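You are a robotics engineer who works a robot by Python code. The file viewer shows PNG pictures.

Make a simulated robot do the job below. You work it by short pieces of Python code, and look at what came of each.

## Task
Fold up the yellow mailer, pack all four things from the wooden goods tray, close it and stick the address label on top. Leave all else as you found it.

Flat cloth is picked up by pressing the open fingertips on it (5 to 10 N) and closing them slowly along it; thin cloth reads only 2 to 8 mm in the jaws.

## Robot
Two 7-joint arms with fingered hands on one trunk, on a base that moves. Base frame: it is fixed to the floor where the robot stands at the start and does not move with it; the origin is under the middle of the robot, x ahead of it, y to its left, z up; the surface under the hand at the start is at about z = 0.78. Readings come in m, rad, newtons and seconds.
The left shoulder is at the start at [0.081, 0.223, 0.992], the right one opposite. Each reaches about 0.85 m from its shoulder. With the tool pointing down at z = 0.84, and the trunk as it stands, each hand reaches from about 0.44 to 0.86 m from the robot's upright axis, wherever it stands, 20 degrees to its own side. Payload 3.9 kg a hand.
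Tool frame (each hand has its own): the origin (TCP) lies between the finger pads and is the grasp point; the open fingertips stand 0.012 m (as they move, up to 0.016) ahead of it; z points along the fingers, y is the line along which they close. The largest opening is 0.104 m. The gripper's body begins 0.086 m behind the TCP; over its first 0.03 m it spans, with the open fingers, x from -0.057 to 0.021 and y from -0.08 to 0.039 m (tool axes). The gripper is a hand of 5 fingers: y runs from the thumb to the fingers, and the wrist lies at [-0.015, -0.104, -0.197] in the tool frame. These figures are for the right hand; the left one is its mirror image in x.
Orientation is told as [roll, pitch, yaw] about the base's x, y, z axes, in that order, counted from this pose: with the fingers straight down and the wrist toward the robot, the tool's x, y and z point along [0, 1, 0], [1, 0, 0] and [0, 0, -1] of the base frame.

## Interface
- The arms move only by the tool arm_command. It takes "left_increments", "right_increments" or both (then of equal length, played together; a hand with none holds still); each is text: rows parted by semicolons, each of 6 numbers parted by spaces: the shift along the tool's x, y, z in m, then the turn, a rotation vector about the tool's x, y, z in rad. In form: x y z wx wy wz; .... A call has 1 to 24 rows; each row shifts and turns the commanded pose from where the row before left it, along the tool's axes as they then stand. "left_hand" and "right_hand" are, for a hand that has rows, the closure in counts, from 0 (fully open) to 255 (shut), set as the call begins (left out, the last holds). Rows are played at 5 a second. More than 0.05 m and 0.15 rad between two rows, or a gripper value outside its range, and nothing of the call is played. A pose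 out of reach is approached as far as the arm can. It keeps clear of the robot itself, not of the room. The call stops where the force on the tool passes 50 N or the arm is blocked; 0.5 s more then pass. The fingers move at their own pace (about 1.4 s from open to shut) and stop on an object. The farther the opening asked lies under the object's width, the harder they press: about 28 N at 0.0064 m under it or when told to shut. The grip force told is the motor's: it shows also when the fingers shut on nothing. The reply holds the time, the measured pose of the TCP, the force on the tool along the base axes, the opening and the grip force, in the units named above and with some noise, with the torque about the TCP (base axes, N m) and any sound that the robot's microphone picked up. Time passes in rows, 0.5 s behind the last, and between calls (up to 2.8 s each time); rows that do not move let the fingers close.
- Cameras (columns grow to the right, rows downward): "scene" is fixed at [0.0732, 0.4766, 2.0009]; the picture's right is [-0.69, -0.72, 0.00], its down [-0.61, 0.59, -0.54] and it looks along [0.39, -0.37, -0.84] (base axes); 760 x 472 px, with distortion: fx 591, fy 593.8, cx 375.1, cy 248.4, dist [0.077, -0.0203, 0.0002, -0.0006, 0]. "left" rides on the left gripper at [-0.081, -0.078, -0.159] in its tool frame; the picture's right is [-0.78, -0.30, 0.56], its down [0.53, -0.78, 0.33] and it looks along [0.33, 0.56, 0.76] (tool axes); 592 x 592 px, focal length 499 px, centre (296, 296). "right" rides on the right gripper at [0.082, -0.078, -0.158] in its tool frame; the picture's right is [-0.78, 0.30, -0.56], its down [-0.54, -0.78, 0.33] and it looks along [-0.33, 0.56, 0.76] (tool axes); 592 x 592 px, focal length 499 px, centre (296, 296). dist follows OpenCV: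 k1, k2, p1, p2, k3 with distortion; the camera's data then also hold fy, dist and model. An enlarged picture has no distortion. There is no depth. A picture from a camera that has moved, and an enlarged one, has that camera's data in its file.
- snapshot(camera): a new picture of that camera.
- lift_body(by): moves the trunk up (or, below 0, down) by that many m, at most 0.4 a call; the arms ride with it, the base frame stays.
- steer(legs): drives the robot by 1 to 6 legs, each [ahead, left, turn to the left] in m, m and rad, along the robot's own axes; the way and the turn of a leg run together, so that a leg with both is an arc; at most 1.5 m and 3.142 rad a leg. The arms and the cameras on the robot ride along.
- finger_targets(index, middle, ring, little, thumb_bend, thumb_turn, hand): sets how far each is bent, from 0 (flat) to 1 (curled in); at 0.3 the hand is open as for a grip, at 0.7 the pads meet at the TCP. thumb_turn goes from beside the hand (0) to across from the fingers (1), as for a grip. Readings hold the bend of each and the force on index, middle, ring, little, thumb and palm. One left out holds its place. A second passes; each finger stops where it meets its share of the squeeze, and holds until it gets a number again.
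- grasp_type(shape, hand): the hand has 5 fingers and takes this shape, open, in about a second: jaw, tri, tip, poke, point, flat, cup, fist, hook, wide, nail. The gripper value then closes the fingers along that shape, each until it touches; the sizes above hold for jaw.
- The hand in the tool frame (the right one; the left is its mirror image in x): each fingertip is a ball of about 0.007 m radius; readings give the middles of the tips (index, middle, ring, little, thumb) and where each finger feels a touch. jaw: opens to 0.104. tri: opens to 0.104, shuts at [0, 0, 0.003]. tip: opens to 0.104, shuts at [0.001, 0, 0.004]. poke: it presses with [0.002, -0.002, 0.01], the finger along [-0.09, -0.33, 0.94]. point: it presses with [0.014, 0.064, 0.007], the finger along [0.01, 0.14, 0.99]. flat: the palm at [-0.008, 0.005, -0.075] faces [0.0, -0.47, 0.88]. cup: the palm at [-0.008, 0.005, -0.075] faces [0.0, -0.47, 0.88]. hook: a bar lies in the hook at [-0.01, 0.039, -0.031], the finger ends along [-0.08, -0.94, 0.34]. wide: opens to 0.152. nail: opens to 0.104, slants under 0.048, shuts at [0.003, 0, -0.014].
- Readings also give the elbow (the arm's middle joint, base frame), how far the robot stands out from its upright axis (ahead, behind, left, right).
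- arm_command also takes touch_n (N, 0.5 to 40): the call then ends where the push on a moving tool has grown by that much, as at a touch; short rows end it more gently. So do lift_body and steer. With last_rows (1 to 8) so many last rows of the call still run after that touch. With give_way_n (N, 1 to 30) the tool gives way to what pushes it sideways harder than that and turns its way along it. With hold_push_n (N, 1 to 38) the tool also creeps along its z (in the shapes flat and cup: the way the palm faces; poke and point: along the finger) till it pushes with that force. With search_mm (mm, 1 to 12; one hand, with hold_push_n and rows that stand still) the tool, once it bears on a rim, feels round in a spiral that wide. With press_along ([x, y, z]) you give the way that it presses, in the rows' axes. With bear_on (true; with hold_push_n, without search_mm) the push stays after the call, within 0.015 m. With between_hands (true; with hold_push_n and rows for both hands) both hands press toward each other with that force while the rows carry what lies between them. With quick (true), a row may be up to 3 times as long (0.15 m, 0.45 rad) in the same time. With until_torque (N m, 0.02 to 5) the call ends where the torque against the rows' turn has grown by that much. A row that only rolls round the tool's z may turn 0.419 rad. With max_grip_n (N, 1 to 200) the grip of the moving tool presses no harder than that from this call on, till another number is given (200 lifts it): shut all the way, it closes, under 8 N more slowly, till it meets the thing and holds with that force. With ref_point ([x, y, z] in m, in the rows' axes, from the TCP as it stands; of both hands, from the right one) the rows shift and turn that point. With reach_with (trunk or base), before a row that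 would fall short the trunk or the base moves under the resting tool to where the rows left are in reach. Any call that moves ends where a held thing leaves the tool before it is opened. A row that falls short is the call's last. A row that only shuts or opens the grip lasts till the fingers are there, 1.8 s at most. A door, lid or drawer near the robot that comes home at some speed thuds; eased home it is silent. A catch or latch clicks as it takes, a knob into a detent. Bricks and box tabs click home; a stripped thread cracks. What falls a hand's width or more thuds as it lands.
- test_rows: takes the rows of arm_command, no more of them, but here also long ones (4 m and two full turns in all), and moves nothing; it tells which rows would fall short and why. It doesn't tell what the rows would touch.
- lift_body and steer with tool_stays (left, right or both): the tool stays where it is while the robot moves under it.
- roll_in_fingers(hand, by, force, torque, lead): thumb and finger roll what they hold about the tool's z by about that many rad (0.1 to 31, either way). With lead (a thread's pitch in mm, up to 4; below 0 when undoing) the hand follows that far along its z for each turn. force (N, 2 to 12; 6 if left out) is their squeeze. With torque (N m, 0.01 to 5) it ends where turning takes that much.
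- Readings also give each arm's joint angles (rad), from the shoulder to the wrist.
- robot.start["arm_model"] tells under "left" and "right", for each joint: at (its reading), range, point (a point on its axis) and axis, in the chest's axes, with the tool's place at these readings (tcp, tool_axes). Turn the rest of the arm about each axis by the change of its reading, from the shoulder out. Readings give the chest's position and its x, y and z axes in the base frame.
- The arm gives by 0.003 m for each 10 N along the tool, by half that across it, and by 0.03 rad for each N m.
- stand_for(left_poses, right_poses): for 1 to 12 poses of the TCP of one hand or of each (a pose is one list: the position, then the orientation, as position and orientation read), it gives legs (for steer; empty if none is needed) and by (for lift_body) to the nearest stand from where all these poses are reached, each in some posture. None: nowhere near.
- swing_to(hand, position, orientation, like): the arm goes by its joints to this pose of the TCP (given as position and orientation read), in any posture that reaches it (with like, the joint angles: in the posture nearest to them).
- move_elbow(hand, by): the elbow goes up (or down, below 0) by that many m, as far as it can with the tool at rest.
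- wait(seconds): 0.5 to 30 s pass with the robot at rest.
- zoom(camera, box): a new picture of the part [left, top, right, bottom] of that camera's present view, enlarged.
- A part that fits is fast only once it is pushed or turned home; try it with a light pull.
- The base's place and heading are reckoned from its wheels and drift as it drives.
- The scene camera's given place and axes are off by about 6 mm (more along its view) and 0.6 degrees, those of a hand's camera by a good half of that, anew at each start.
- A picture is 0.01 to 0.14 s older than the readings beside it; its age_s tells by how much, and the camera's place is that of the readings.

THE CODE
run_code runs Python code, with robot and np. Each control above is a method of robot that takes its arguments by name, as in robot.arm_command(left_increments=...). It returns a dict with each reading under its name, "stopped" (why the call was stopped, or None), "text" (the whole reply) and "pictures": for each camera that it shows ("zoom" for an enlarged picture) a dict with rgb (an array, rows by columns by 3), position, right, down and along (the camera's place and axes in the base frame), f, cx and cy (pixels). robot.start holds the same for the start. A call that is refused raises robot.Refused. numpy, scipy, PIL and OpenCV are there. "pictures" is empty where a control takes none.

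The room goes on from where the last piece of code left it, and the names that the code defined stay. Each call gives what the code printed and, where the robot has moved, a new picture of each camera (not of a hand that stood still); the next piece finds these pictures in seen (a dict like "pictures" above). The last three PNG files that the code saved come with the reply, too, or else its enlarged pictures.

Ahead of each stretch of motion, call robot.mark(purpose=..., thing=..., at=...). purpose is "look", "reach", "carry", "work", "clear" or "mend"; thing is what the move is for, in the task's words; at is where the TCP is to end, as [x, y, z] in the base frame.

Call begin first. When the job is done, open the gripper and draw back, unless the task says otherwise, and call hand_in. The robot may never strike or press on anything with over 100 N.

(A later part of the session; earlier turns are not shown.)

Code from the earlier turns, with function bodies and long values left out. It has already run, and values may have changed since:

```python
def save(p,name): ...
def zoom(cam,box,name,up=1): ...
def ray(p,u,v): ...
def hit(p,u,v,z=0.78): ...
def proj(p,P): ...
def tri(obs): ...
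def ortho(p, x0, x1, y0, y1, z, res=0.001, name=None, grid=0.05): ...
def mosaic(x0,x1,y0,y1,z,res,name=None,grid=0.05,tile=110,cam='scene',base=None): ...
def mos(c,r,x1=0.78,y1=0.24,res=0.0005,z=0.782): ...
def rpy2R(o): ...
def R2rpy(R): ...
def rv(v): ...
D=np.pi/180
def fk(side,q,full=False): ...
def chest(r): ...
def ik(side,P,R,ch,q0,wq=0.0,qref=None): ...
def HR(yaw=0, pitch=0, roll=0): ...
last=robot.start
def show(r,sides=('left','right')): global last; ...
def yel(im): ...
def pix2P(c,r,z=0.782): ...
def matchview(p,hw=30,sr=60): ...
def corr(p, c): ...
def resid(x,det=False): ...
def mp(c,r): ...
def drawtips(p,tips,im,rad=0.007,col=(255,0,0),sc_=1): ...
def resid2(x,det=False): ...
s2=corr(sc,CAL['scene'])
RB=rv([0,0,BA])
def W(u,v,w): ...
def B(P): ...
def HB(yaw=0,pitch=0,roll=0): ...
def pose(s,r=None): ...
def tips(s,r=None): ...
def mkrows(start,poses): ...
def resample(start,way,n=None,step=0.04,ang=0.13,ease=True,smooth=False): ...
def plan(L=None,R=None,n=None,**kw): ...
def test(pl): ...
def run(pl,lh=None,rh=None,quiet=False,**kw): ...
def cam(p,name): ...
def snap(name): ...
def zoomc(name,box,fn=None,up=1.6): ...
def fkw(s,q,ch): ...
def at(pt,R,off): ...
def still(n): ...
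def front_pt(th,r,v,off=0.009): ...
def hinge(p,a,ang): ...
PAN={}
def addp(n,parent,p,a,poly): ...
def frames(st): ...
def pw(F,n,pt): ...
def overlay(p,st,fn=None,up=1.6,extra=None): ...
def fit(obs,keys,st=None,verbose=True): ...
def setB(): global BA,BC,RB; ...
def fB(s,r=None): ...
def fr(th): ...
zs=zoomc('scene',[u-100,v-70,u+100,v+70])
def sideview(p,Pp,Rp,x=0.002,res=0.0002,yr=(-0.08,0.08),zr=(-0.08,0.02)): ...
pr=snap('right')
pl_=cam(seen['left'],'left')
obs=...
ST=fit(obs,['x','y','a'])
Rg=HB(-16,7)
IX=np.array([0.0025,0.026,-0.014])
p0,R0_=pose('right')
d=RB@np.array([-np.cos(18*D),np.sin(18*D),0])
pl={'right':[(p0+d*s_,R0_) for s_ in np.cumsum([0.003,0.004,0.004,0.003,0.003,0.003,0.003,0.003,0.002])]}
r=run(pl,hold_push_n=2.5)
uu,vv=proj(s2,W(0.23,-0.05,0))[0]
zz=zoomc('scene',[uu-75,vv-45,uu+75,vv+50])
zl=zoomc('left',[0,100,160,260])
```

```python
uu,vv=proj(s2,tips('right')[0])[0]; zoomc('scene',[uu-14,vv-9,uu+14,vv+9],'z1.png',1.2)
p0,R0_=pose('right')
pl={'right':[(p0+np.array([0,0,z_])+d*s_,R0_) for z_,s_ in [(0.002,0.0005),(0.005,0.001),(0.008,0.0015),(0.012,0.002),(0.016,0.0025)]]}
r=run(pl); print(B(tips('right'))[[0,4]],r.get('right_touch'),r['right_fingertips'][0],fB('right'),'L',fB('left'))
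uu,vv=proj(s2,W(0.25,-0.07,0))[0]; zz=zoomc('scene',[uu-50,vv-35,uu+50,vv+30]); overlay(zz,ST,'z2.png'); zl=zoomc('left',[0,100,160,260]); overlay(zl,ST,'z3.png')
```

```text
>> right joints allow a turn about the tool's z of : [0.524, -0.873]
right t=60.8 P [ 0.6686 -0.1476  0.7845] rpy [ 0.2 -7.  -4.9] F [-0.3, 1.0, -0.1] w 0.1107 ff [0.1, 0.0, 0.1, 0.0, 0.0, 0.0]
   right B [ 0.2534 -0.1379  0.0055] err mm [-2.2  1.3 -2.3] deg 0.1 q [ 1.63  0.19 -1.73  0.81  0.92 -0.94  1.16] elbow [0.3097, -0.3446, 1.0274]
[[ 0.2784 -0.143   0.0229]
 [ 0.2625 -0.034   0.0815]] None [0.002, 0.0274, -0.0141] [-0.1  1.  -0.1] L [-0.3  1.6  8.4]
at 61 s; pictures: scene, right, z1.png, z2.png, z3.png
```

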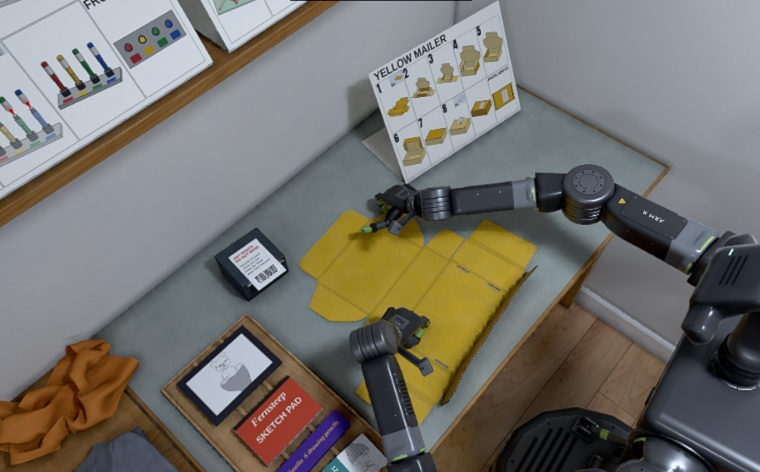

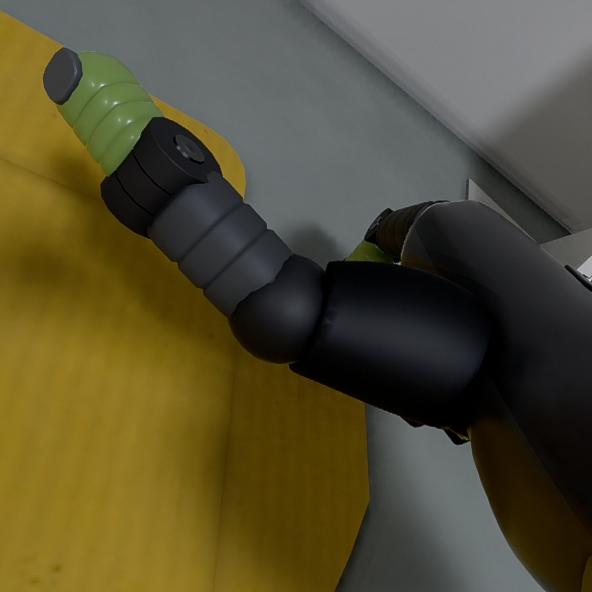

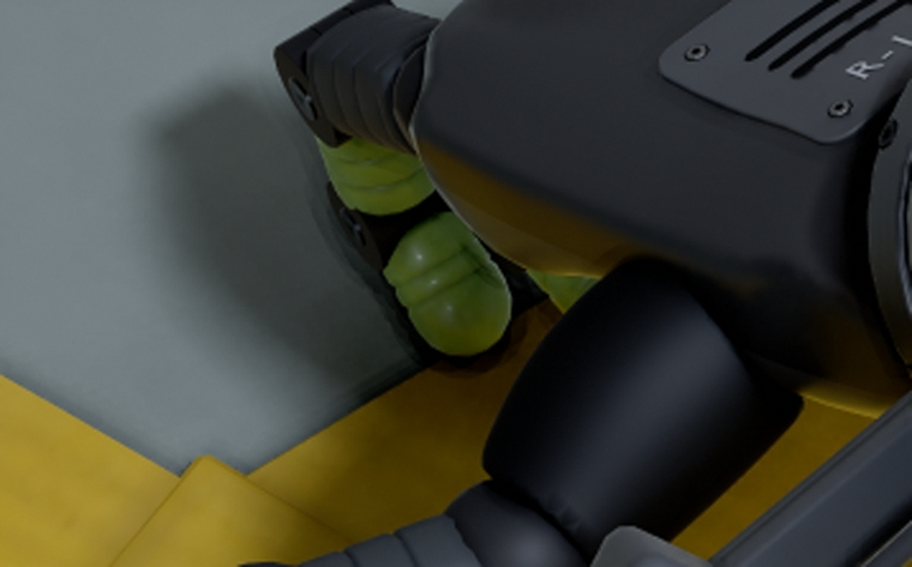

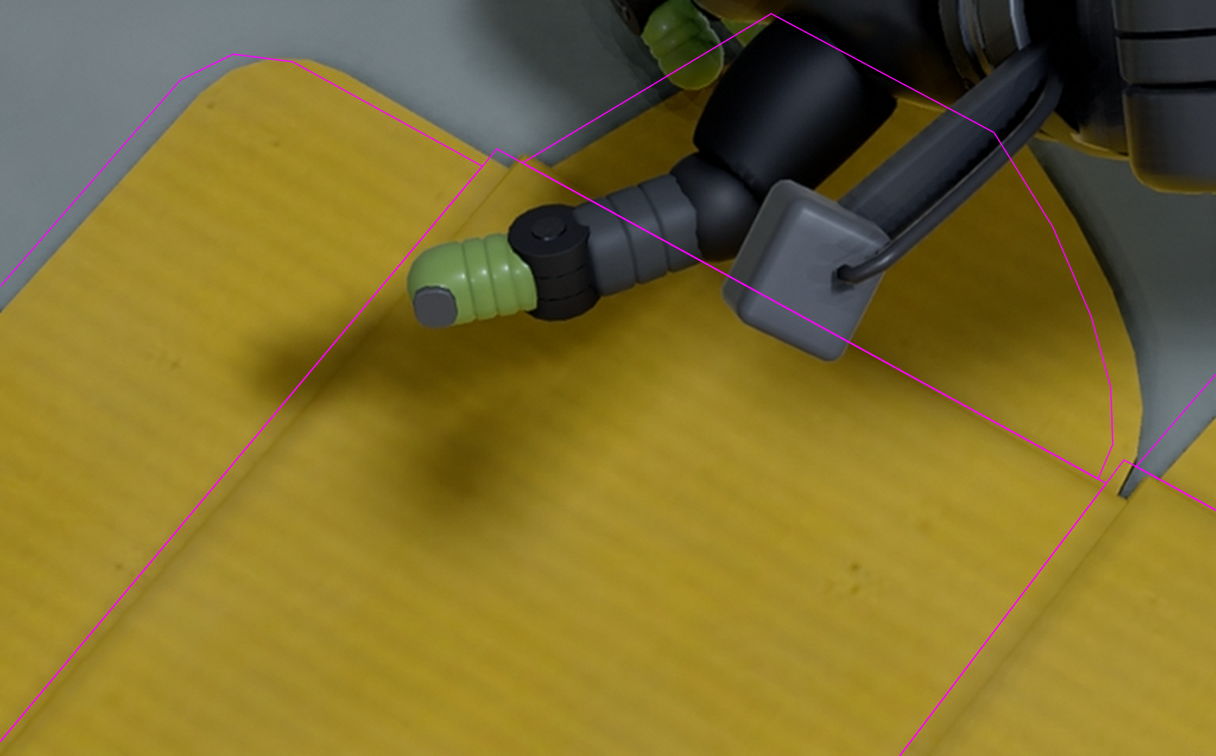

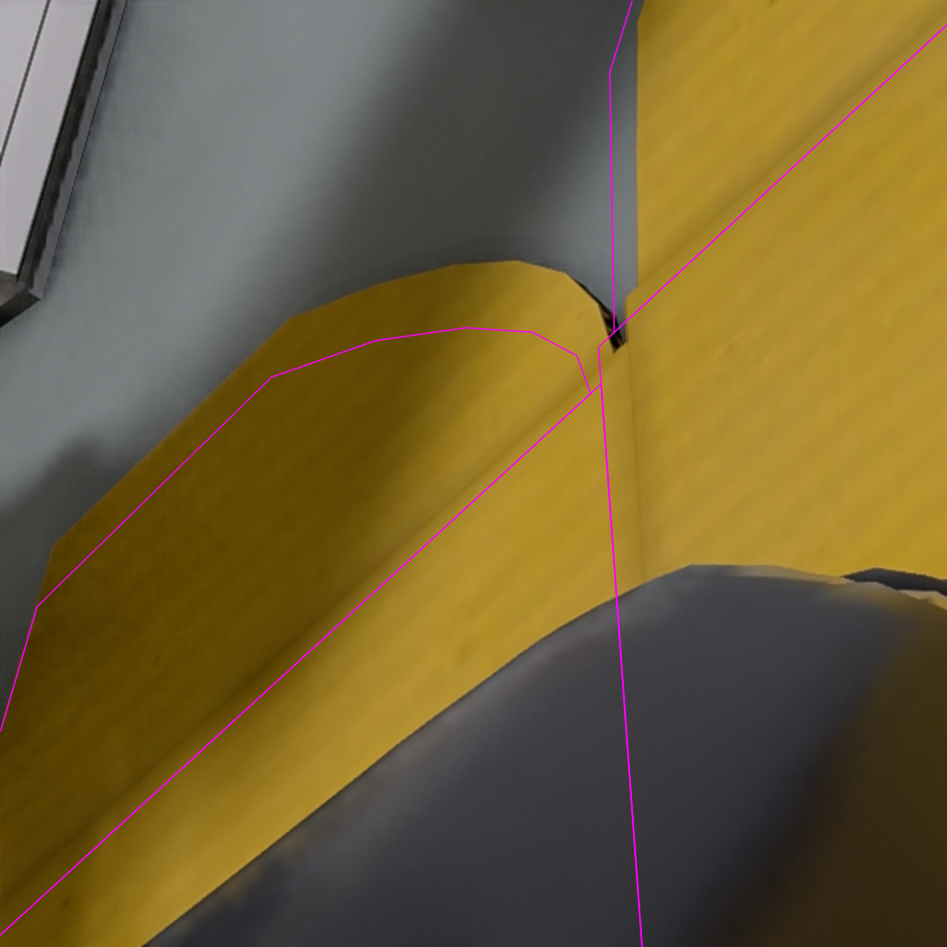

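```python
pl_=snap('left'); uu,vv=proj(s2,W(0.0,0,0))[0]; zs=zoomc('scene',[uu-110,vv-75,uu+110,vv+75]); overlay(zs,ST,'z1.png'); overlay(pl_,ST,'z2.png')
ch=chest(last); P,R,pts=fkw('right',last['right_joint angles'],ch); print(B(pts))
for yaw,pit,p in [(0,12,(-0.092,0.035,0.05)),(0,0,(-0.07,0.035,0.14)),(0,12,(-0.105,0.035,0.10))]:
    q,e,m,pts=ik('left',W(*p),HB(yaw,pit),ch,last['left_joint angles'],wq=0.3); print(yaw,pit,'err %.3f'%e,q.round(2),B(pts[3]).round(2))
```

```text
[[-0.453  -0.1368  0.2829]
 [-0.4564 -0.2063  0.283 ]
 [-0.3613 -0.2292  0.2737]
 [-0.1351 -0.2636  0.2485]
 [-0.0445 -0.2283  0.2309]
 [ 0.1245 -0.1179  0.1912]
 [ 0.1614 -0.1283  0.1519]]
0 12 err 0.000 [ 0.41 -0.1  -0.73  2.35 -0.52 -1.91  0.46] [-0.34  0.19 -0.03]
0 0 err 0.000 [ 1.95  0.45 -1.6   2.18  1.15 -1.64  1.77] [-0.13  0.35  0.35]
0 12 err 0.000 [ 1.82  0.36 -1.7   2.4   0.81 -1.86  2.02] [-0.12  0.32  0.31]
at 61 s; pictures: z1.png, z2.png
```

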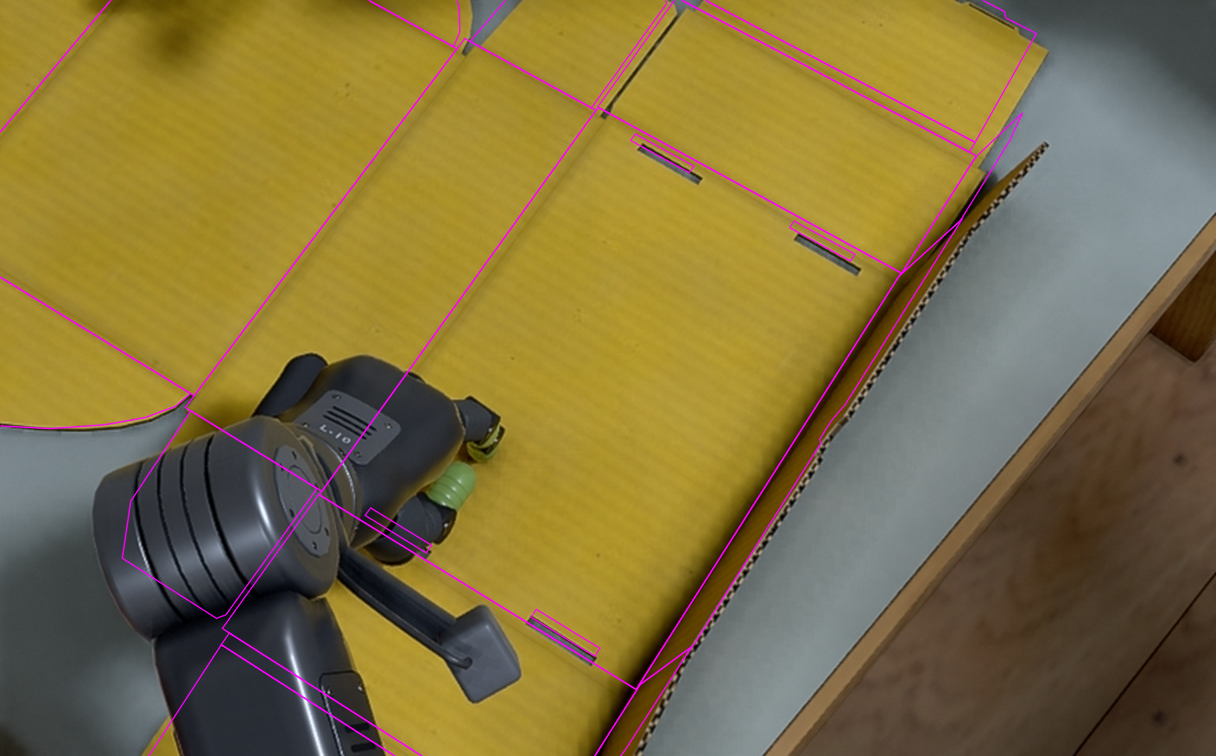

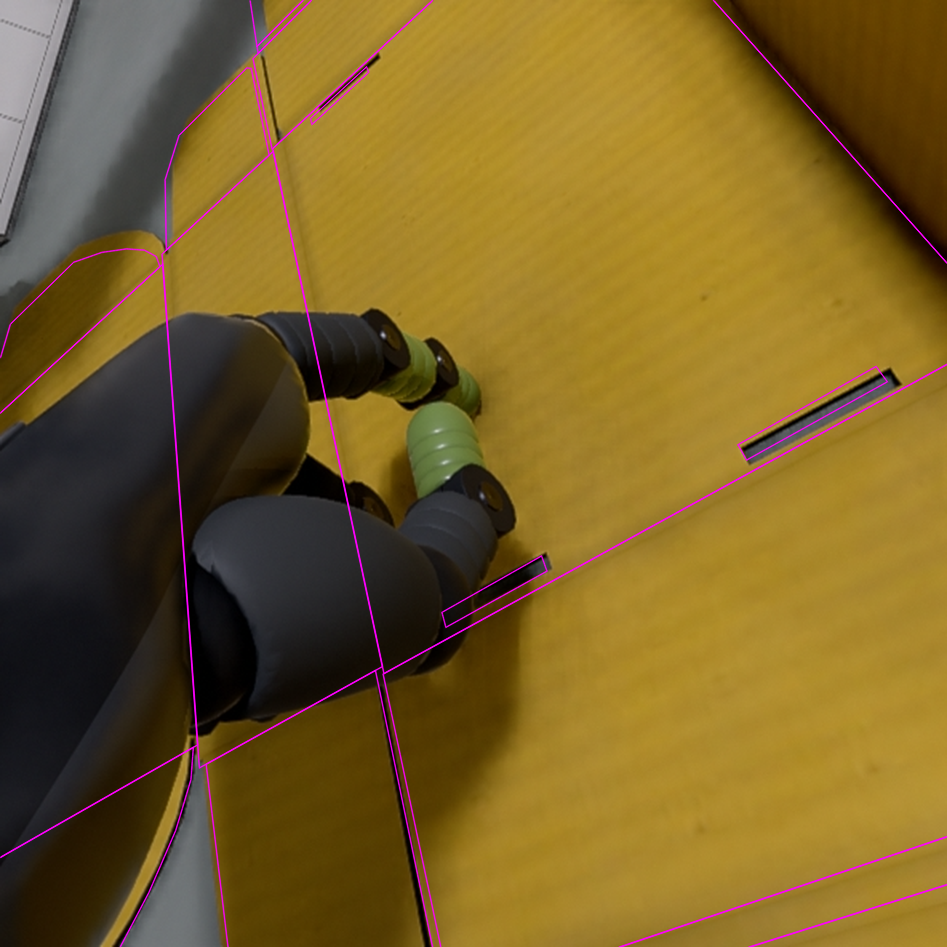

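```python
obs=[(zs,'floor',(.042,-.115),(670/1.6,164/1.6)),(zs,'floor',(-.042,-.115),(827/1.6,254/1.6)),(zs,'floor',(-.042,.115),(561/1.6,641/1.6)),(zs,'innerR',(-.0733,-.2723),(1048/1.6,50/1.6)),(zs,'efR',(-.1345,-.1926),(1045/1.6,144/1.6)),(zs,'back',(.153,.111),(192/1.6,397/1.6)),(zz,'lid',(.3077,-.111),(528/1.6,156/1.6)),(pl_,'floor',(-.058,.115),(896/1.6,376/1.6)),(pl_,'floor',(-.0265,.115),(744/1.6,456/1.6)),(pl_,'floor',(.0265,.115),(548/1.6,561/1.6))]
ST=fit(obs,['x','y','a','front']); setB()
pL,RL=pose('left'); pR,RR=pose('right')
gL=(W(-0.103,0.035,0.105),HB(-2,9))
robot.mark(purpose="mend",thing="front wall of the yellow mailer (take it, to lift the blank's far panels off the table)",at=list(gL[0]))
Lw=[(pL+[0,0,0.025],RL),(W(0.035,0.115,0.09),HB(-70,2)),(W(-0.04,0.075,0.125),HB(-35,6)),gL]
Rg=HB(-18,7)
Rw=[at((0.300,-0.148,0.022),Rg,IX),at((0.306,-0.15,0.018),Rg,IX),at((0.307,-0.15,0.0105),Rg,IX)]
pl=plan(L=Lw,R=Rw,smooth=True); print(len(pl['left'])); t=test(pl)
r=run(pl)
r=show(robot.grasp_type(shape='tri',hand='left'),['left']); print(r['left_fingertips']); print(B(tips('left')),B(tips('right'))[0])
overlay(snap('left'),ST,'z1.png')
```

```text
{'x': 0.3895, 'y': -0.059, 'a': 9.9979, 'front': 66.2974} res mm [ 0.2 -1.   0.6 -0.9  0.2 -0.2  0.2 -0.9  1.2 -1.3  1.7 -0.3 -0.4 -1.2  0.3  2.1  2.   1.5  0.6  2.3]
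14
every row is in reach
left fingertips at the last pose, as now bent (base frame): [[0.345, -0.05, 0.888], [0.264, -0.038, 0.935], [0.259, -0.024, 0.939], [0.256, -0.012, 0.944], [0.31, -0.059, 0.909]]
right fingertips at the last pose, as now bent (base frame): [[0.719, -0.154, 0.789], [0.683, -0.16, 0.818], [0.677, -0.175, 0.826], [0.673, -0.186, 0.832], [0.689, -0.047, 0.848]]
  >> left joints allow a turn about the tool's z of : [4.712, -1.047]
  >> right joints allow a turn about the tool's z of : [0.175, -0.524]
left t=64.2 P [ 0.2818 -0.0434  0.8784] rpy [ 1.1 -9.   8. ] F [-0.1, -0.2, -1.2] w 0.096 ff [0.0, 0.1, 0.0, 0.0, 0.0, 0.1]
right t=64.2 P [ 0.6945 -0.153   0.7719] rpy [-0.2 -6.8 -7.9] F [0.0, 0.4, -0.2] w 0.1107 ff [0.0, 0.1, 0.0, 0.0, 0.0, 0.0]
   left B [-0.1034  0.034   0.0994] err mm [-0.2 -1.  -5.6] deg 1.1 q [ 1.52  0.39 -1.42  2.4   0.7  -2.02  1.72] elbow [0.2069, 0.2388, 1.0033]
   right B [ 0.2841 -0.1455 -0.0071] err mm [ 0.8 -0.5 -0.5] deg 0.3 q [ 1.58  0.05 -1.69  0.49  0.97 -0.88  1.02] elbow [0.3067, -0.2998, 1.0119]
left t=65.1 P [ 0.2816 -0.0436  0.8784] rpy [ 1.2 -8.8  7.8] F [-0.4, -0.5, 0.0] w 0.092 ff [0.0, 0.1, 0.0, 0.0, 0.0, 0.0]
[[-0.009, 0.0579, 0.0026], [0.0091, 0.051, 0.0038], [0.0253, -0.0077, -0.056], [0.0358, -0.0081, -0.0636], [-0.0013, -0.0547, 0.0023]]
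[[-0.0463  0.0228  0.1055]
 [-0.0523  0.0411  0.1037]
 [-0.1189  0.0586  0.1541]
 [-0.1202  0.069   0.1617]
 [-0.1573  0.0346  0.0887]] [ 0.3089 -0.152   0.0103]
at 65 s; pictures: scene, right, left, z1.png
```

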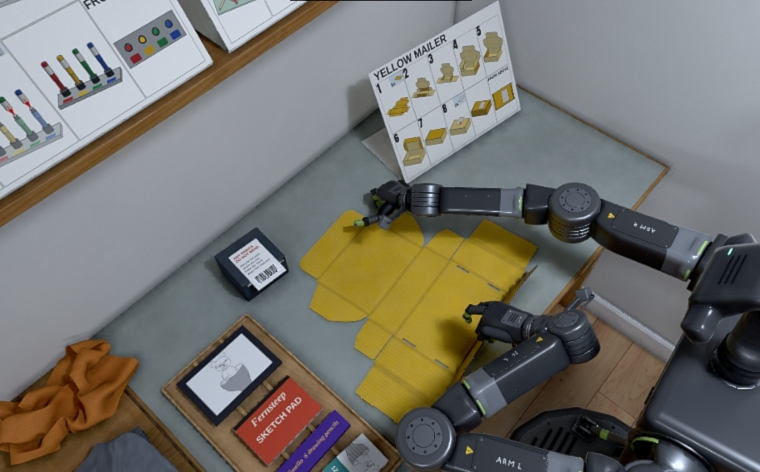

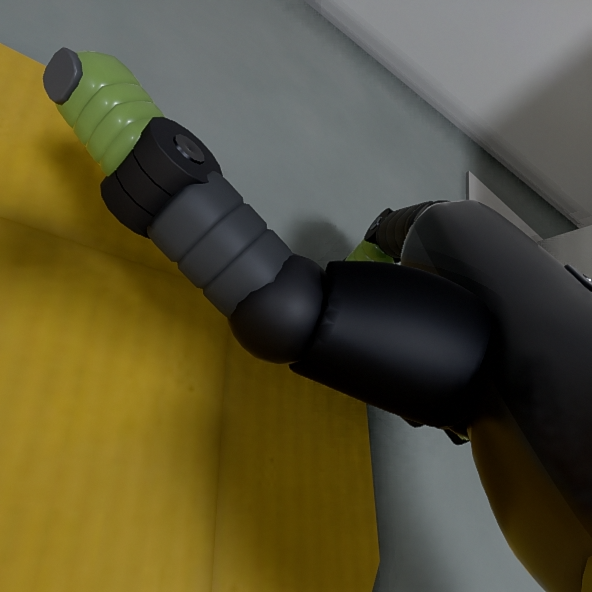

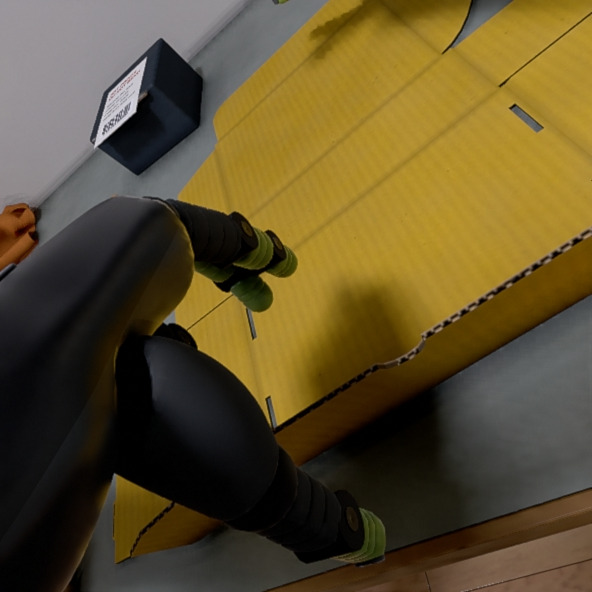

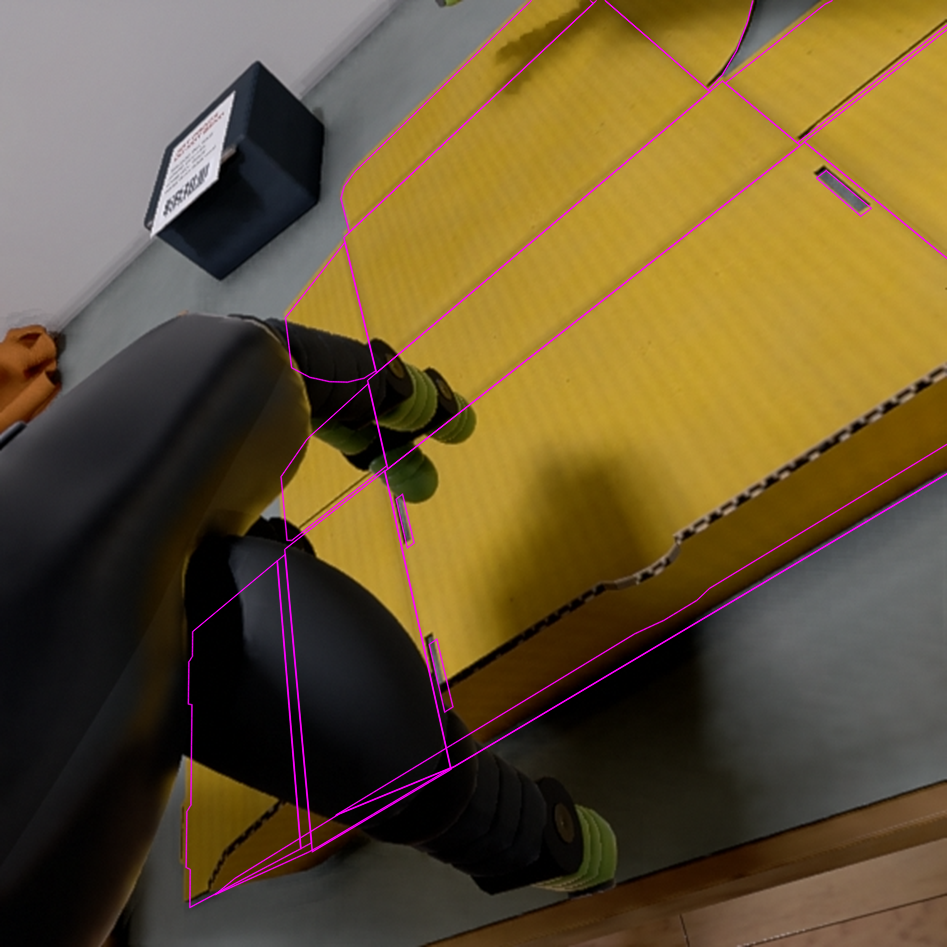

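```python
pl_=cam(seen['left'],'left')
obs=[(pl_,'front',(-.152,-.011),(678/1.6,536/1.6)),(pl_,'front',(-.152,.011),(603/1.6,584/1.6)),(pl_,'efL',(-.1345,.1926),(208/1.6,890/1.6)),(zs,'efR',(-.1345,-.1926),(1045/1.6,144/1.6))]
ST=fit(obs,['front','efL','efR'])
F=frames(ST); c=B(pw(F,'front',(-0.08-0.05,0.035,0.00075))); print(c)
gL=(W(c[0],0.035,c[2]+0.002),HB(-1,11))
up=(W(c[0]+0.021,0.035,c[2]+0.092),HB(-1,-1))
pl=plan(L=[(W(c[0]-0.004,0.035,0.08),HB(-1,11)),gL],step=0.02); test(pl); test({'left':[gL,up]})
```

```text
{'front': 78.2025, 'efL': -7.4142, 'efR': -8.5765} res mm [-0.2  0.1  0.7 -0.5  1.5 -0.4  1.1 -1.3]
[-0.091   0.035   0.0503]
every row is in reach
left fingertips at the last pose, as now bent (base frame): [[0.352, -0.041, 0.84], [0.35, -0.023, 0.839], [0.272, -0.02, 0.885], [0.269, -0.009, 0.89], [0.236, -0.051, 0.818]]
every row is in reach
left fingertips at the last pose, as now bent (base frame): [[0.373, -0.037, 0.917], [0.371, -0.02, 0.916], [0.304, -0.014, 0.977], [0.302, -0.003, 0.983], [0.255, -0.047, 0.92]]
at 65 s; pictures: scene, left
```

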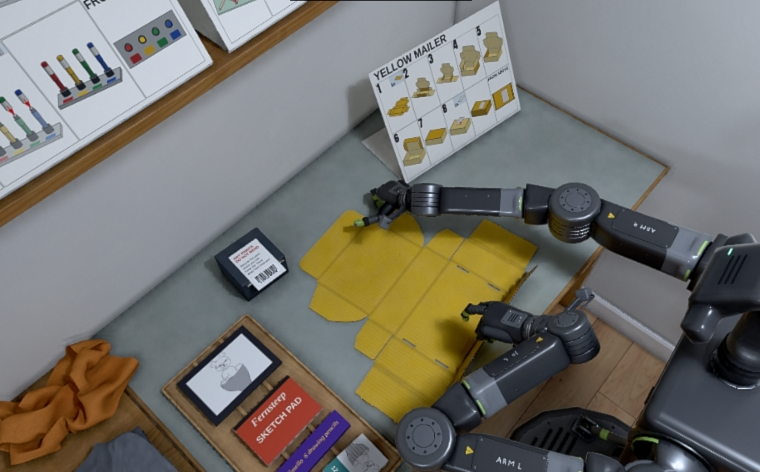

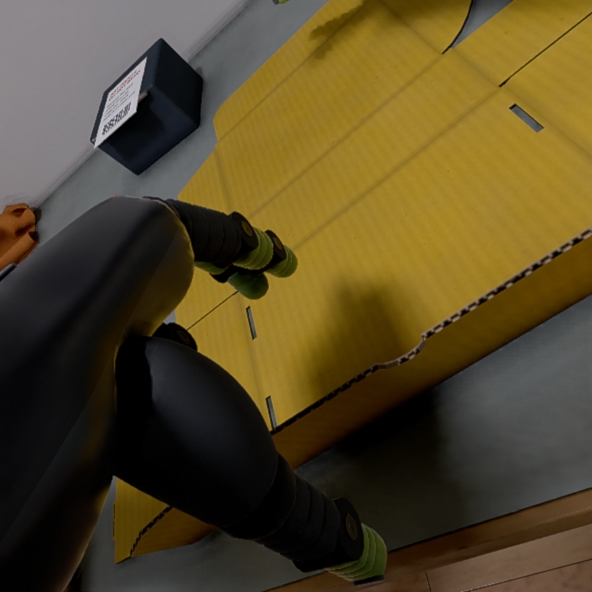

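```python
r=run(pl,lh=165,max_grip_n=8)
r=show(robot.arm_command(left_increments=still(1),left_hand=255,max_grip_n=8),['left']); print(r['left_gripper_force'],B(tips('left'))[[0,1,4]])
overlay(snap('left'),ST,'z1.png')
```

```text
>> left joints allow a turn about the tool's z of : [4.712, -1.047]
left t=66.7 P [ 0.2942 -0.0423  0.8319] rpy [ -0.1 -11.3   9.2] F [0.0, 0.1, 1.3] w 0.0391 ff [0.1, 0.0, 0.1, 0.1, 0.1, 0.0]
   left B [-0.0909  0.033   0.0529] err mm [ 0.4 -2.   0.6] deg 0.3 q [ 1.55  0.42 -1.65  2.37  0.55 -1.87  1.84] elbow [0.2032, 0.2494, 1.0037]
  >> left joints allow a turn about the tool's z of : [4.712, -1.047]
left t=68.9 P [ 0.2941 -0.0422  0.832 ] rpy [ -0.1 -11.3   9.2] F [-0.1, -0.1, 0.2] w 0.0 ff [7.0, 1.3, 0.0, 0.0, 8.1, 0.0]
8.4 [[-0.0875  0.0226  0.0498]
 [-0.0869  0.0416  0.051 ]
 [-0.0997  0.0332  0.0479]]
at 69 s; pictures: scene, left, z1.png
```

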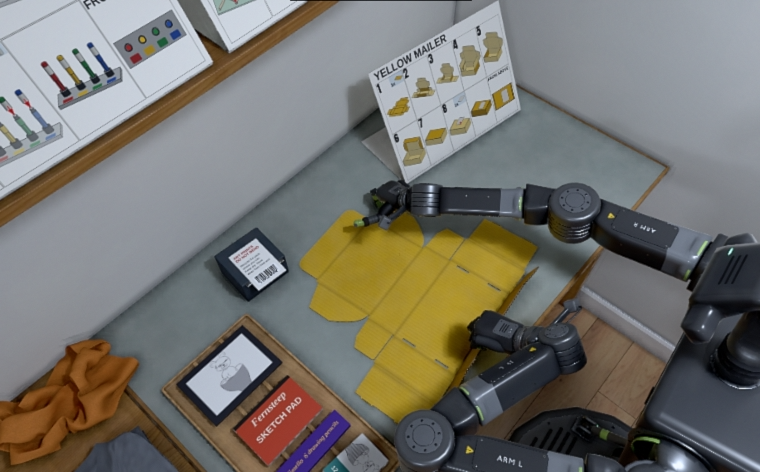

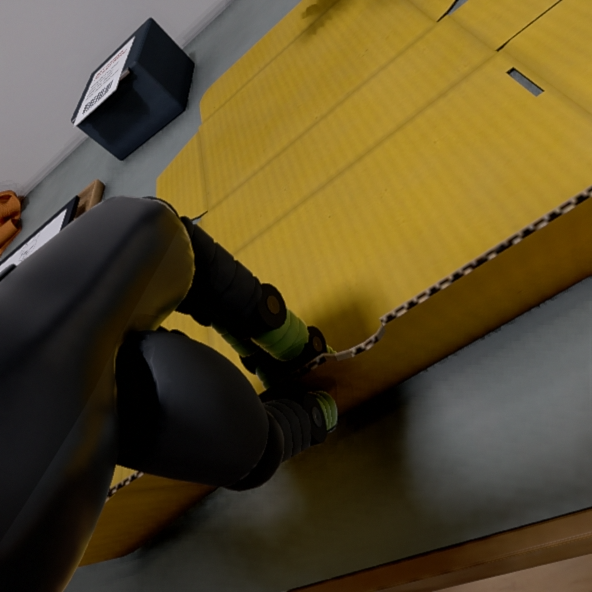

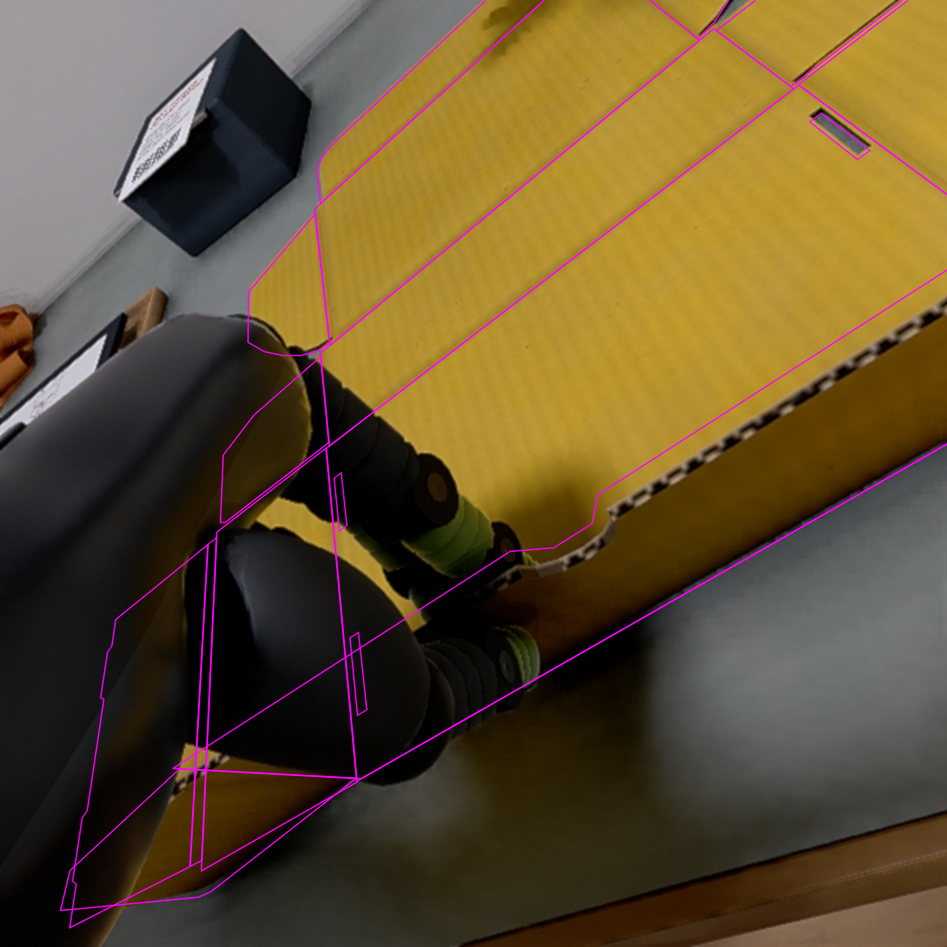

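```python
pL,RL=pose('left'); Ldown=(pL.copy(),RL.copy())
robot.mark(purpose="work",thing="yellow mailer (tilt it so the lid panel clears the table)",at=list(up[0]))
way=[(pL+RB@[0.005,0,0.03],HB(-1,7)),(pL+RB@[0.012,0,0.06],HB(-1,3)),(pL+RB@[0.02,0,0.092],HB(-1,-1))]
r=run(plan(L=way,step=0.016),max_grip_n=8); print(fB('left'),r['left_wrist_torque'])
uu,vv=proj(s2,W(0.15,0,0))[0]; zs=zoomc('scene',[uu-150,vv-100,uu+150,vv+100],'z1.png')
uu,vv=proj(s2,tips('right')[0])[0]; zz=zoomc('scene',[uu-30,vv-15,uu+30,vv+25],'z2.png')
```

```text
>> left joints allow a turn about the tool's z of : [4.363, -2.094]
left t=71.0 P [ 0.3137 -0.0396  0.9236] rpy [0.  1.1 8.7] F [0.1, 0.3, -0.8] w 0.0 ff [7.1, 1.4, 0.0, 0.0, 8.4, 0.0]
   left B [-0.0713  0.0322  0.1446] err mm [-0.1 -0.9 -0.4] deg 0.3 q [ 1.82  0.47 -1.42  2.2   1.12 -1.76  1.66] elbow [0.2009, 0.2609, 1.0889]
[ 0.2  0.3 -0.8] [0.01, 0.0, 0.05]
at 71 s; pictures: scene, left, z1.png, z2.png
```

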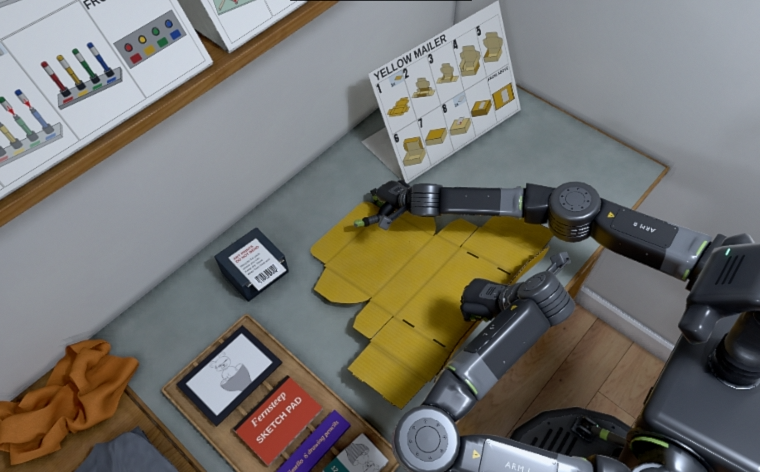

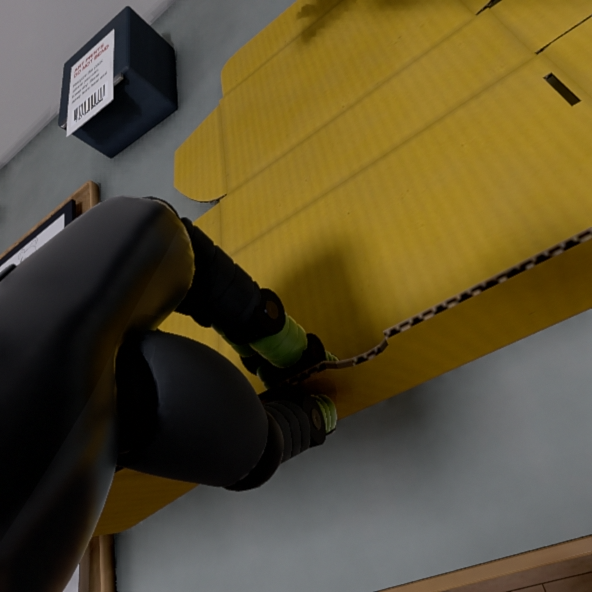

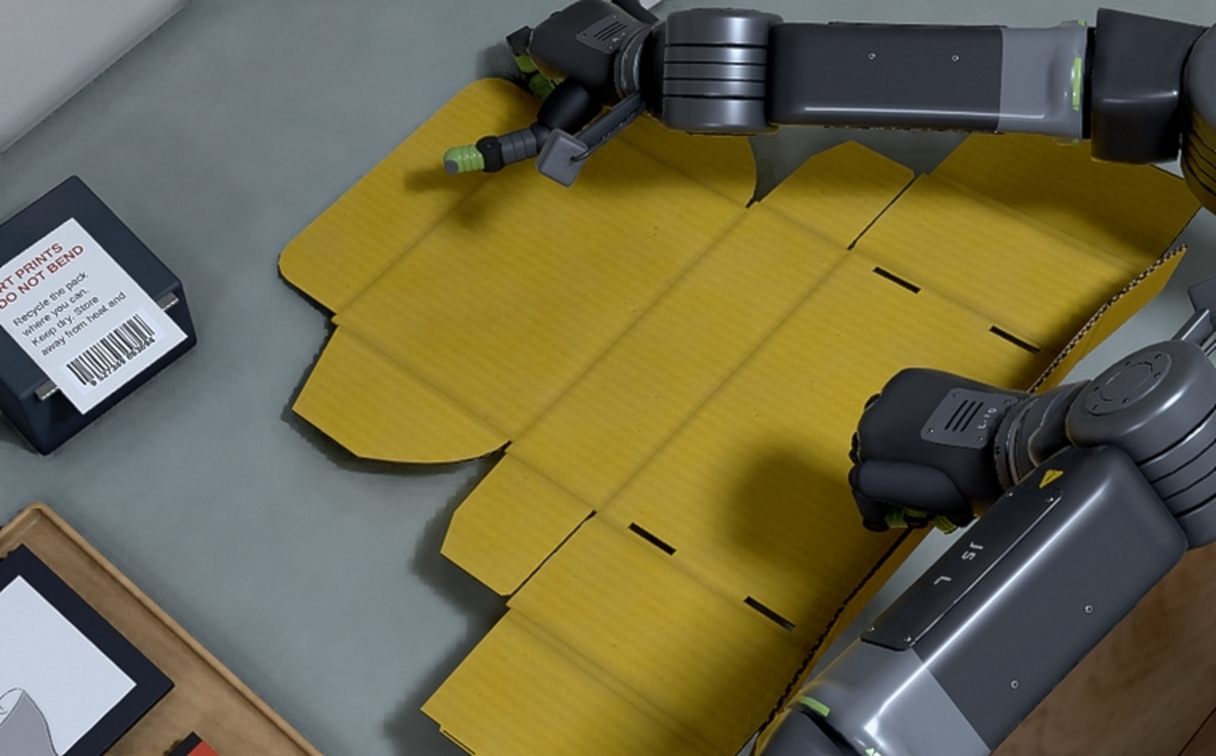

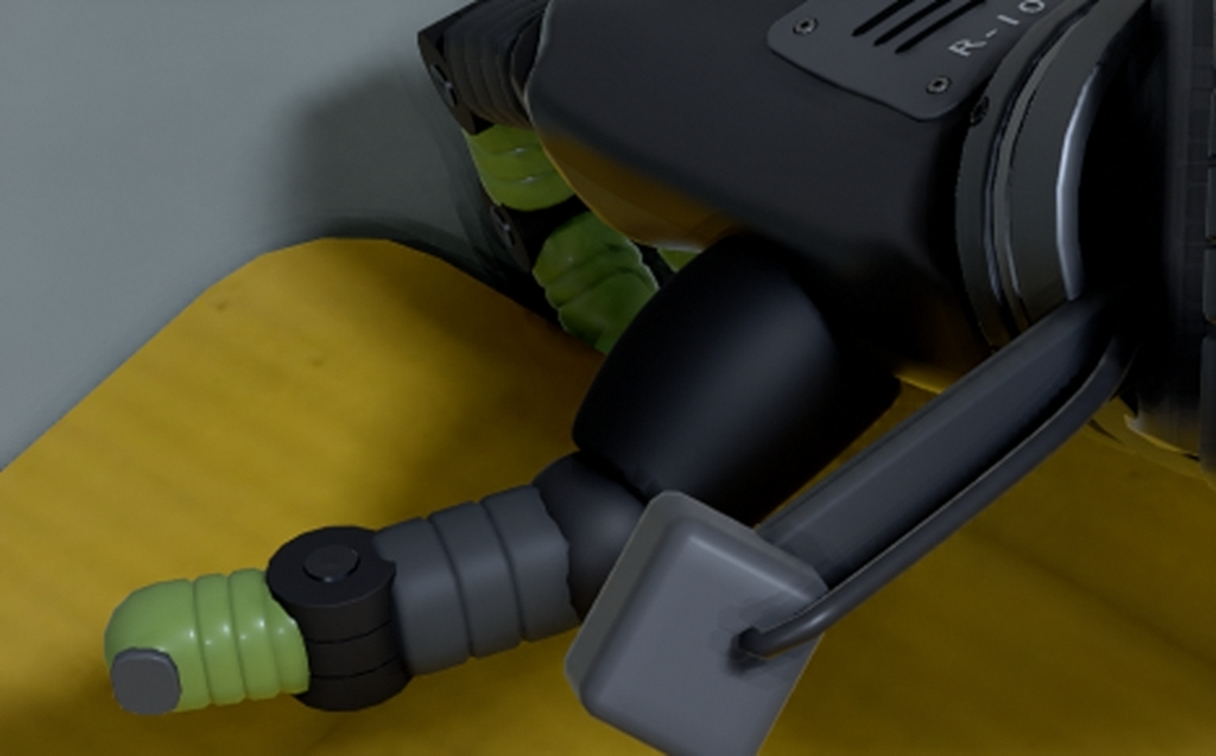

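```python
pl_=cam(seen['left'],'left'); pr=snap('right'); k=1/1.6
obs=[(zs,'floor',(.042,-.115),(896*k,279*k)),(zs,'floor',(-.042,-.115),(1013*k,338*k)),(zs,'floor',(-.042,.115),(769*k,612*k)),(zs,'floor',(.042,.115),(652*k,538*k)),(zs,'back',(.153,.111),(511*k,443*k)),(zs,'back',(.153,-.111),(749*k,207*k)),(zs,'lid',(.3077,.111),(333*k,320*k)),(zs,'dustL',(.2784,.174),(293*k,409*k)),(zs,'dustL',(.2208,.174),(357*k,456*k)),(zs,'ebL',(.1345,.1926),(441*k,553*k)),(zs,'ebR',(.1345,-.1926),(851*k,141*k)),(zs,'innerL',(.0733,.2723),(421*k,710*k)),
(pl_,'floor',(.042,-.115),(562,89)),(pl_,'floor',(.08,-.12),(536,53)),(pl_,'back',(.153,-.111),(477,15)),(pl_,'back',(.153,.111),(225,195)),(pl_,'lid',(.3077,.111),(219,103)),(pl_,'dustL',(.2784,.174),(175,150)),(pl_,'dustL',(.2208,.174),(174,185)),(pl_,'front',(-.152,-.011),(386,335))]
SL=fit(obs,['x','y','z','a','tu','tv','back','lid','front'],st={**ST,'z':0.85,'tv':14,'a':5})
F=frames(SL); print(B(pw(F,'dustR',PAN['dustR']['poly']))); print(B(pw(F,'tuck',PAN['tuck']['poly']))); print(B(tips('right'))[0],last['right_finger forces'])
overlay(zs,SL,'z1.png'); overlay(pr,SL,'z2.png'); overlay(zz,SL,'z3.png')
```

```text
{'x': 0.3924, 'y': -0.066, 'z': 0.8514, 'a': 3.8262, 'tu': 0.3897, 'tv': 13.1036, 'back': 0.9803, 'lid': 1.7742, 'front': 73.726} res mm [ 0.3 -1.2  0.7 -0.1 -0.5  0.5 -0.7 -0.2  0.9 -1.6 -0.3 -1.1 -0.9 -0.7 -0.5 -0.6  0.7 -0.7 -0.3 -1.3  0.1 -2.2 -0.5 -1.2 -0.6  1.3  1.3  1.2 -0.2  1.7  0.7
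  1.1 -0.2 -0.9 -0.4  3.2 -0.5  2.2 -0.3  0.1]
[[ 0.1404 -0.134   0.0393]
 [ 0.1414 -0.1431  0.0389]
 [ 0.1479 -0.1559  0.0374]
 [ 0.1592 -0.1702  0.035 ]
 [ 0.1762 -0.1871  0.0315]
 [ 0.1979 -0.2035  0.0271]
 [ 0.2542 -0.2096  0.0167]
 [ 0.2832 -0.1494  0.0131]]
[[ 0.2903 -0.1446  0.0119]
 [ 0.3395 -0.1499  0.0029]
 [ 0.3519 -0.1457  0.0008]
 [ 0.3585 -0.1343 -0.0001]
 [ 0.3776  0.0406  0.0011]
 [ 0.3735  0.0531  0.0021]
 [ 0.3624  0.0599  0.0043]
 [ 0.3132  0.0652  0.0134]]
[ 0.309  -0.1527  0.0117] [0.1, 0.0, 0.1, 0.0, 0.0, 0.1]
at 71 s; pictures: z1.png, z2.png, z3.png
```

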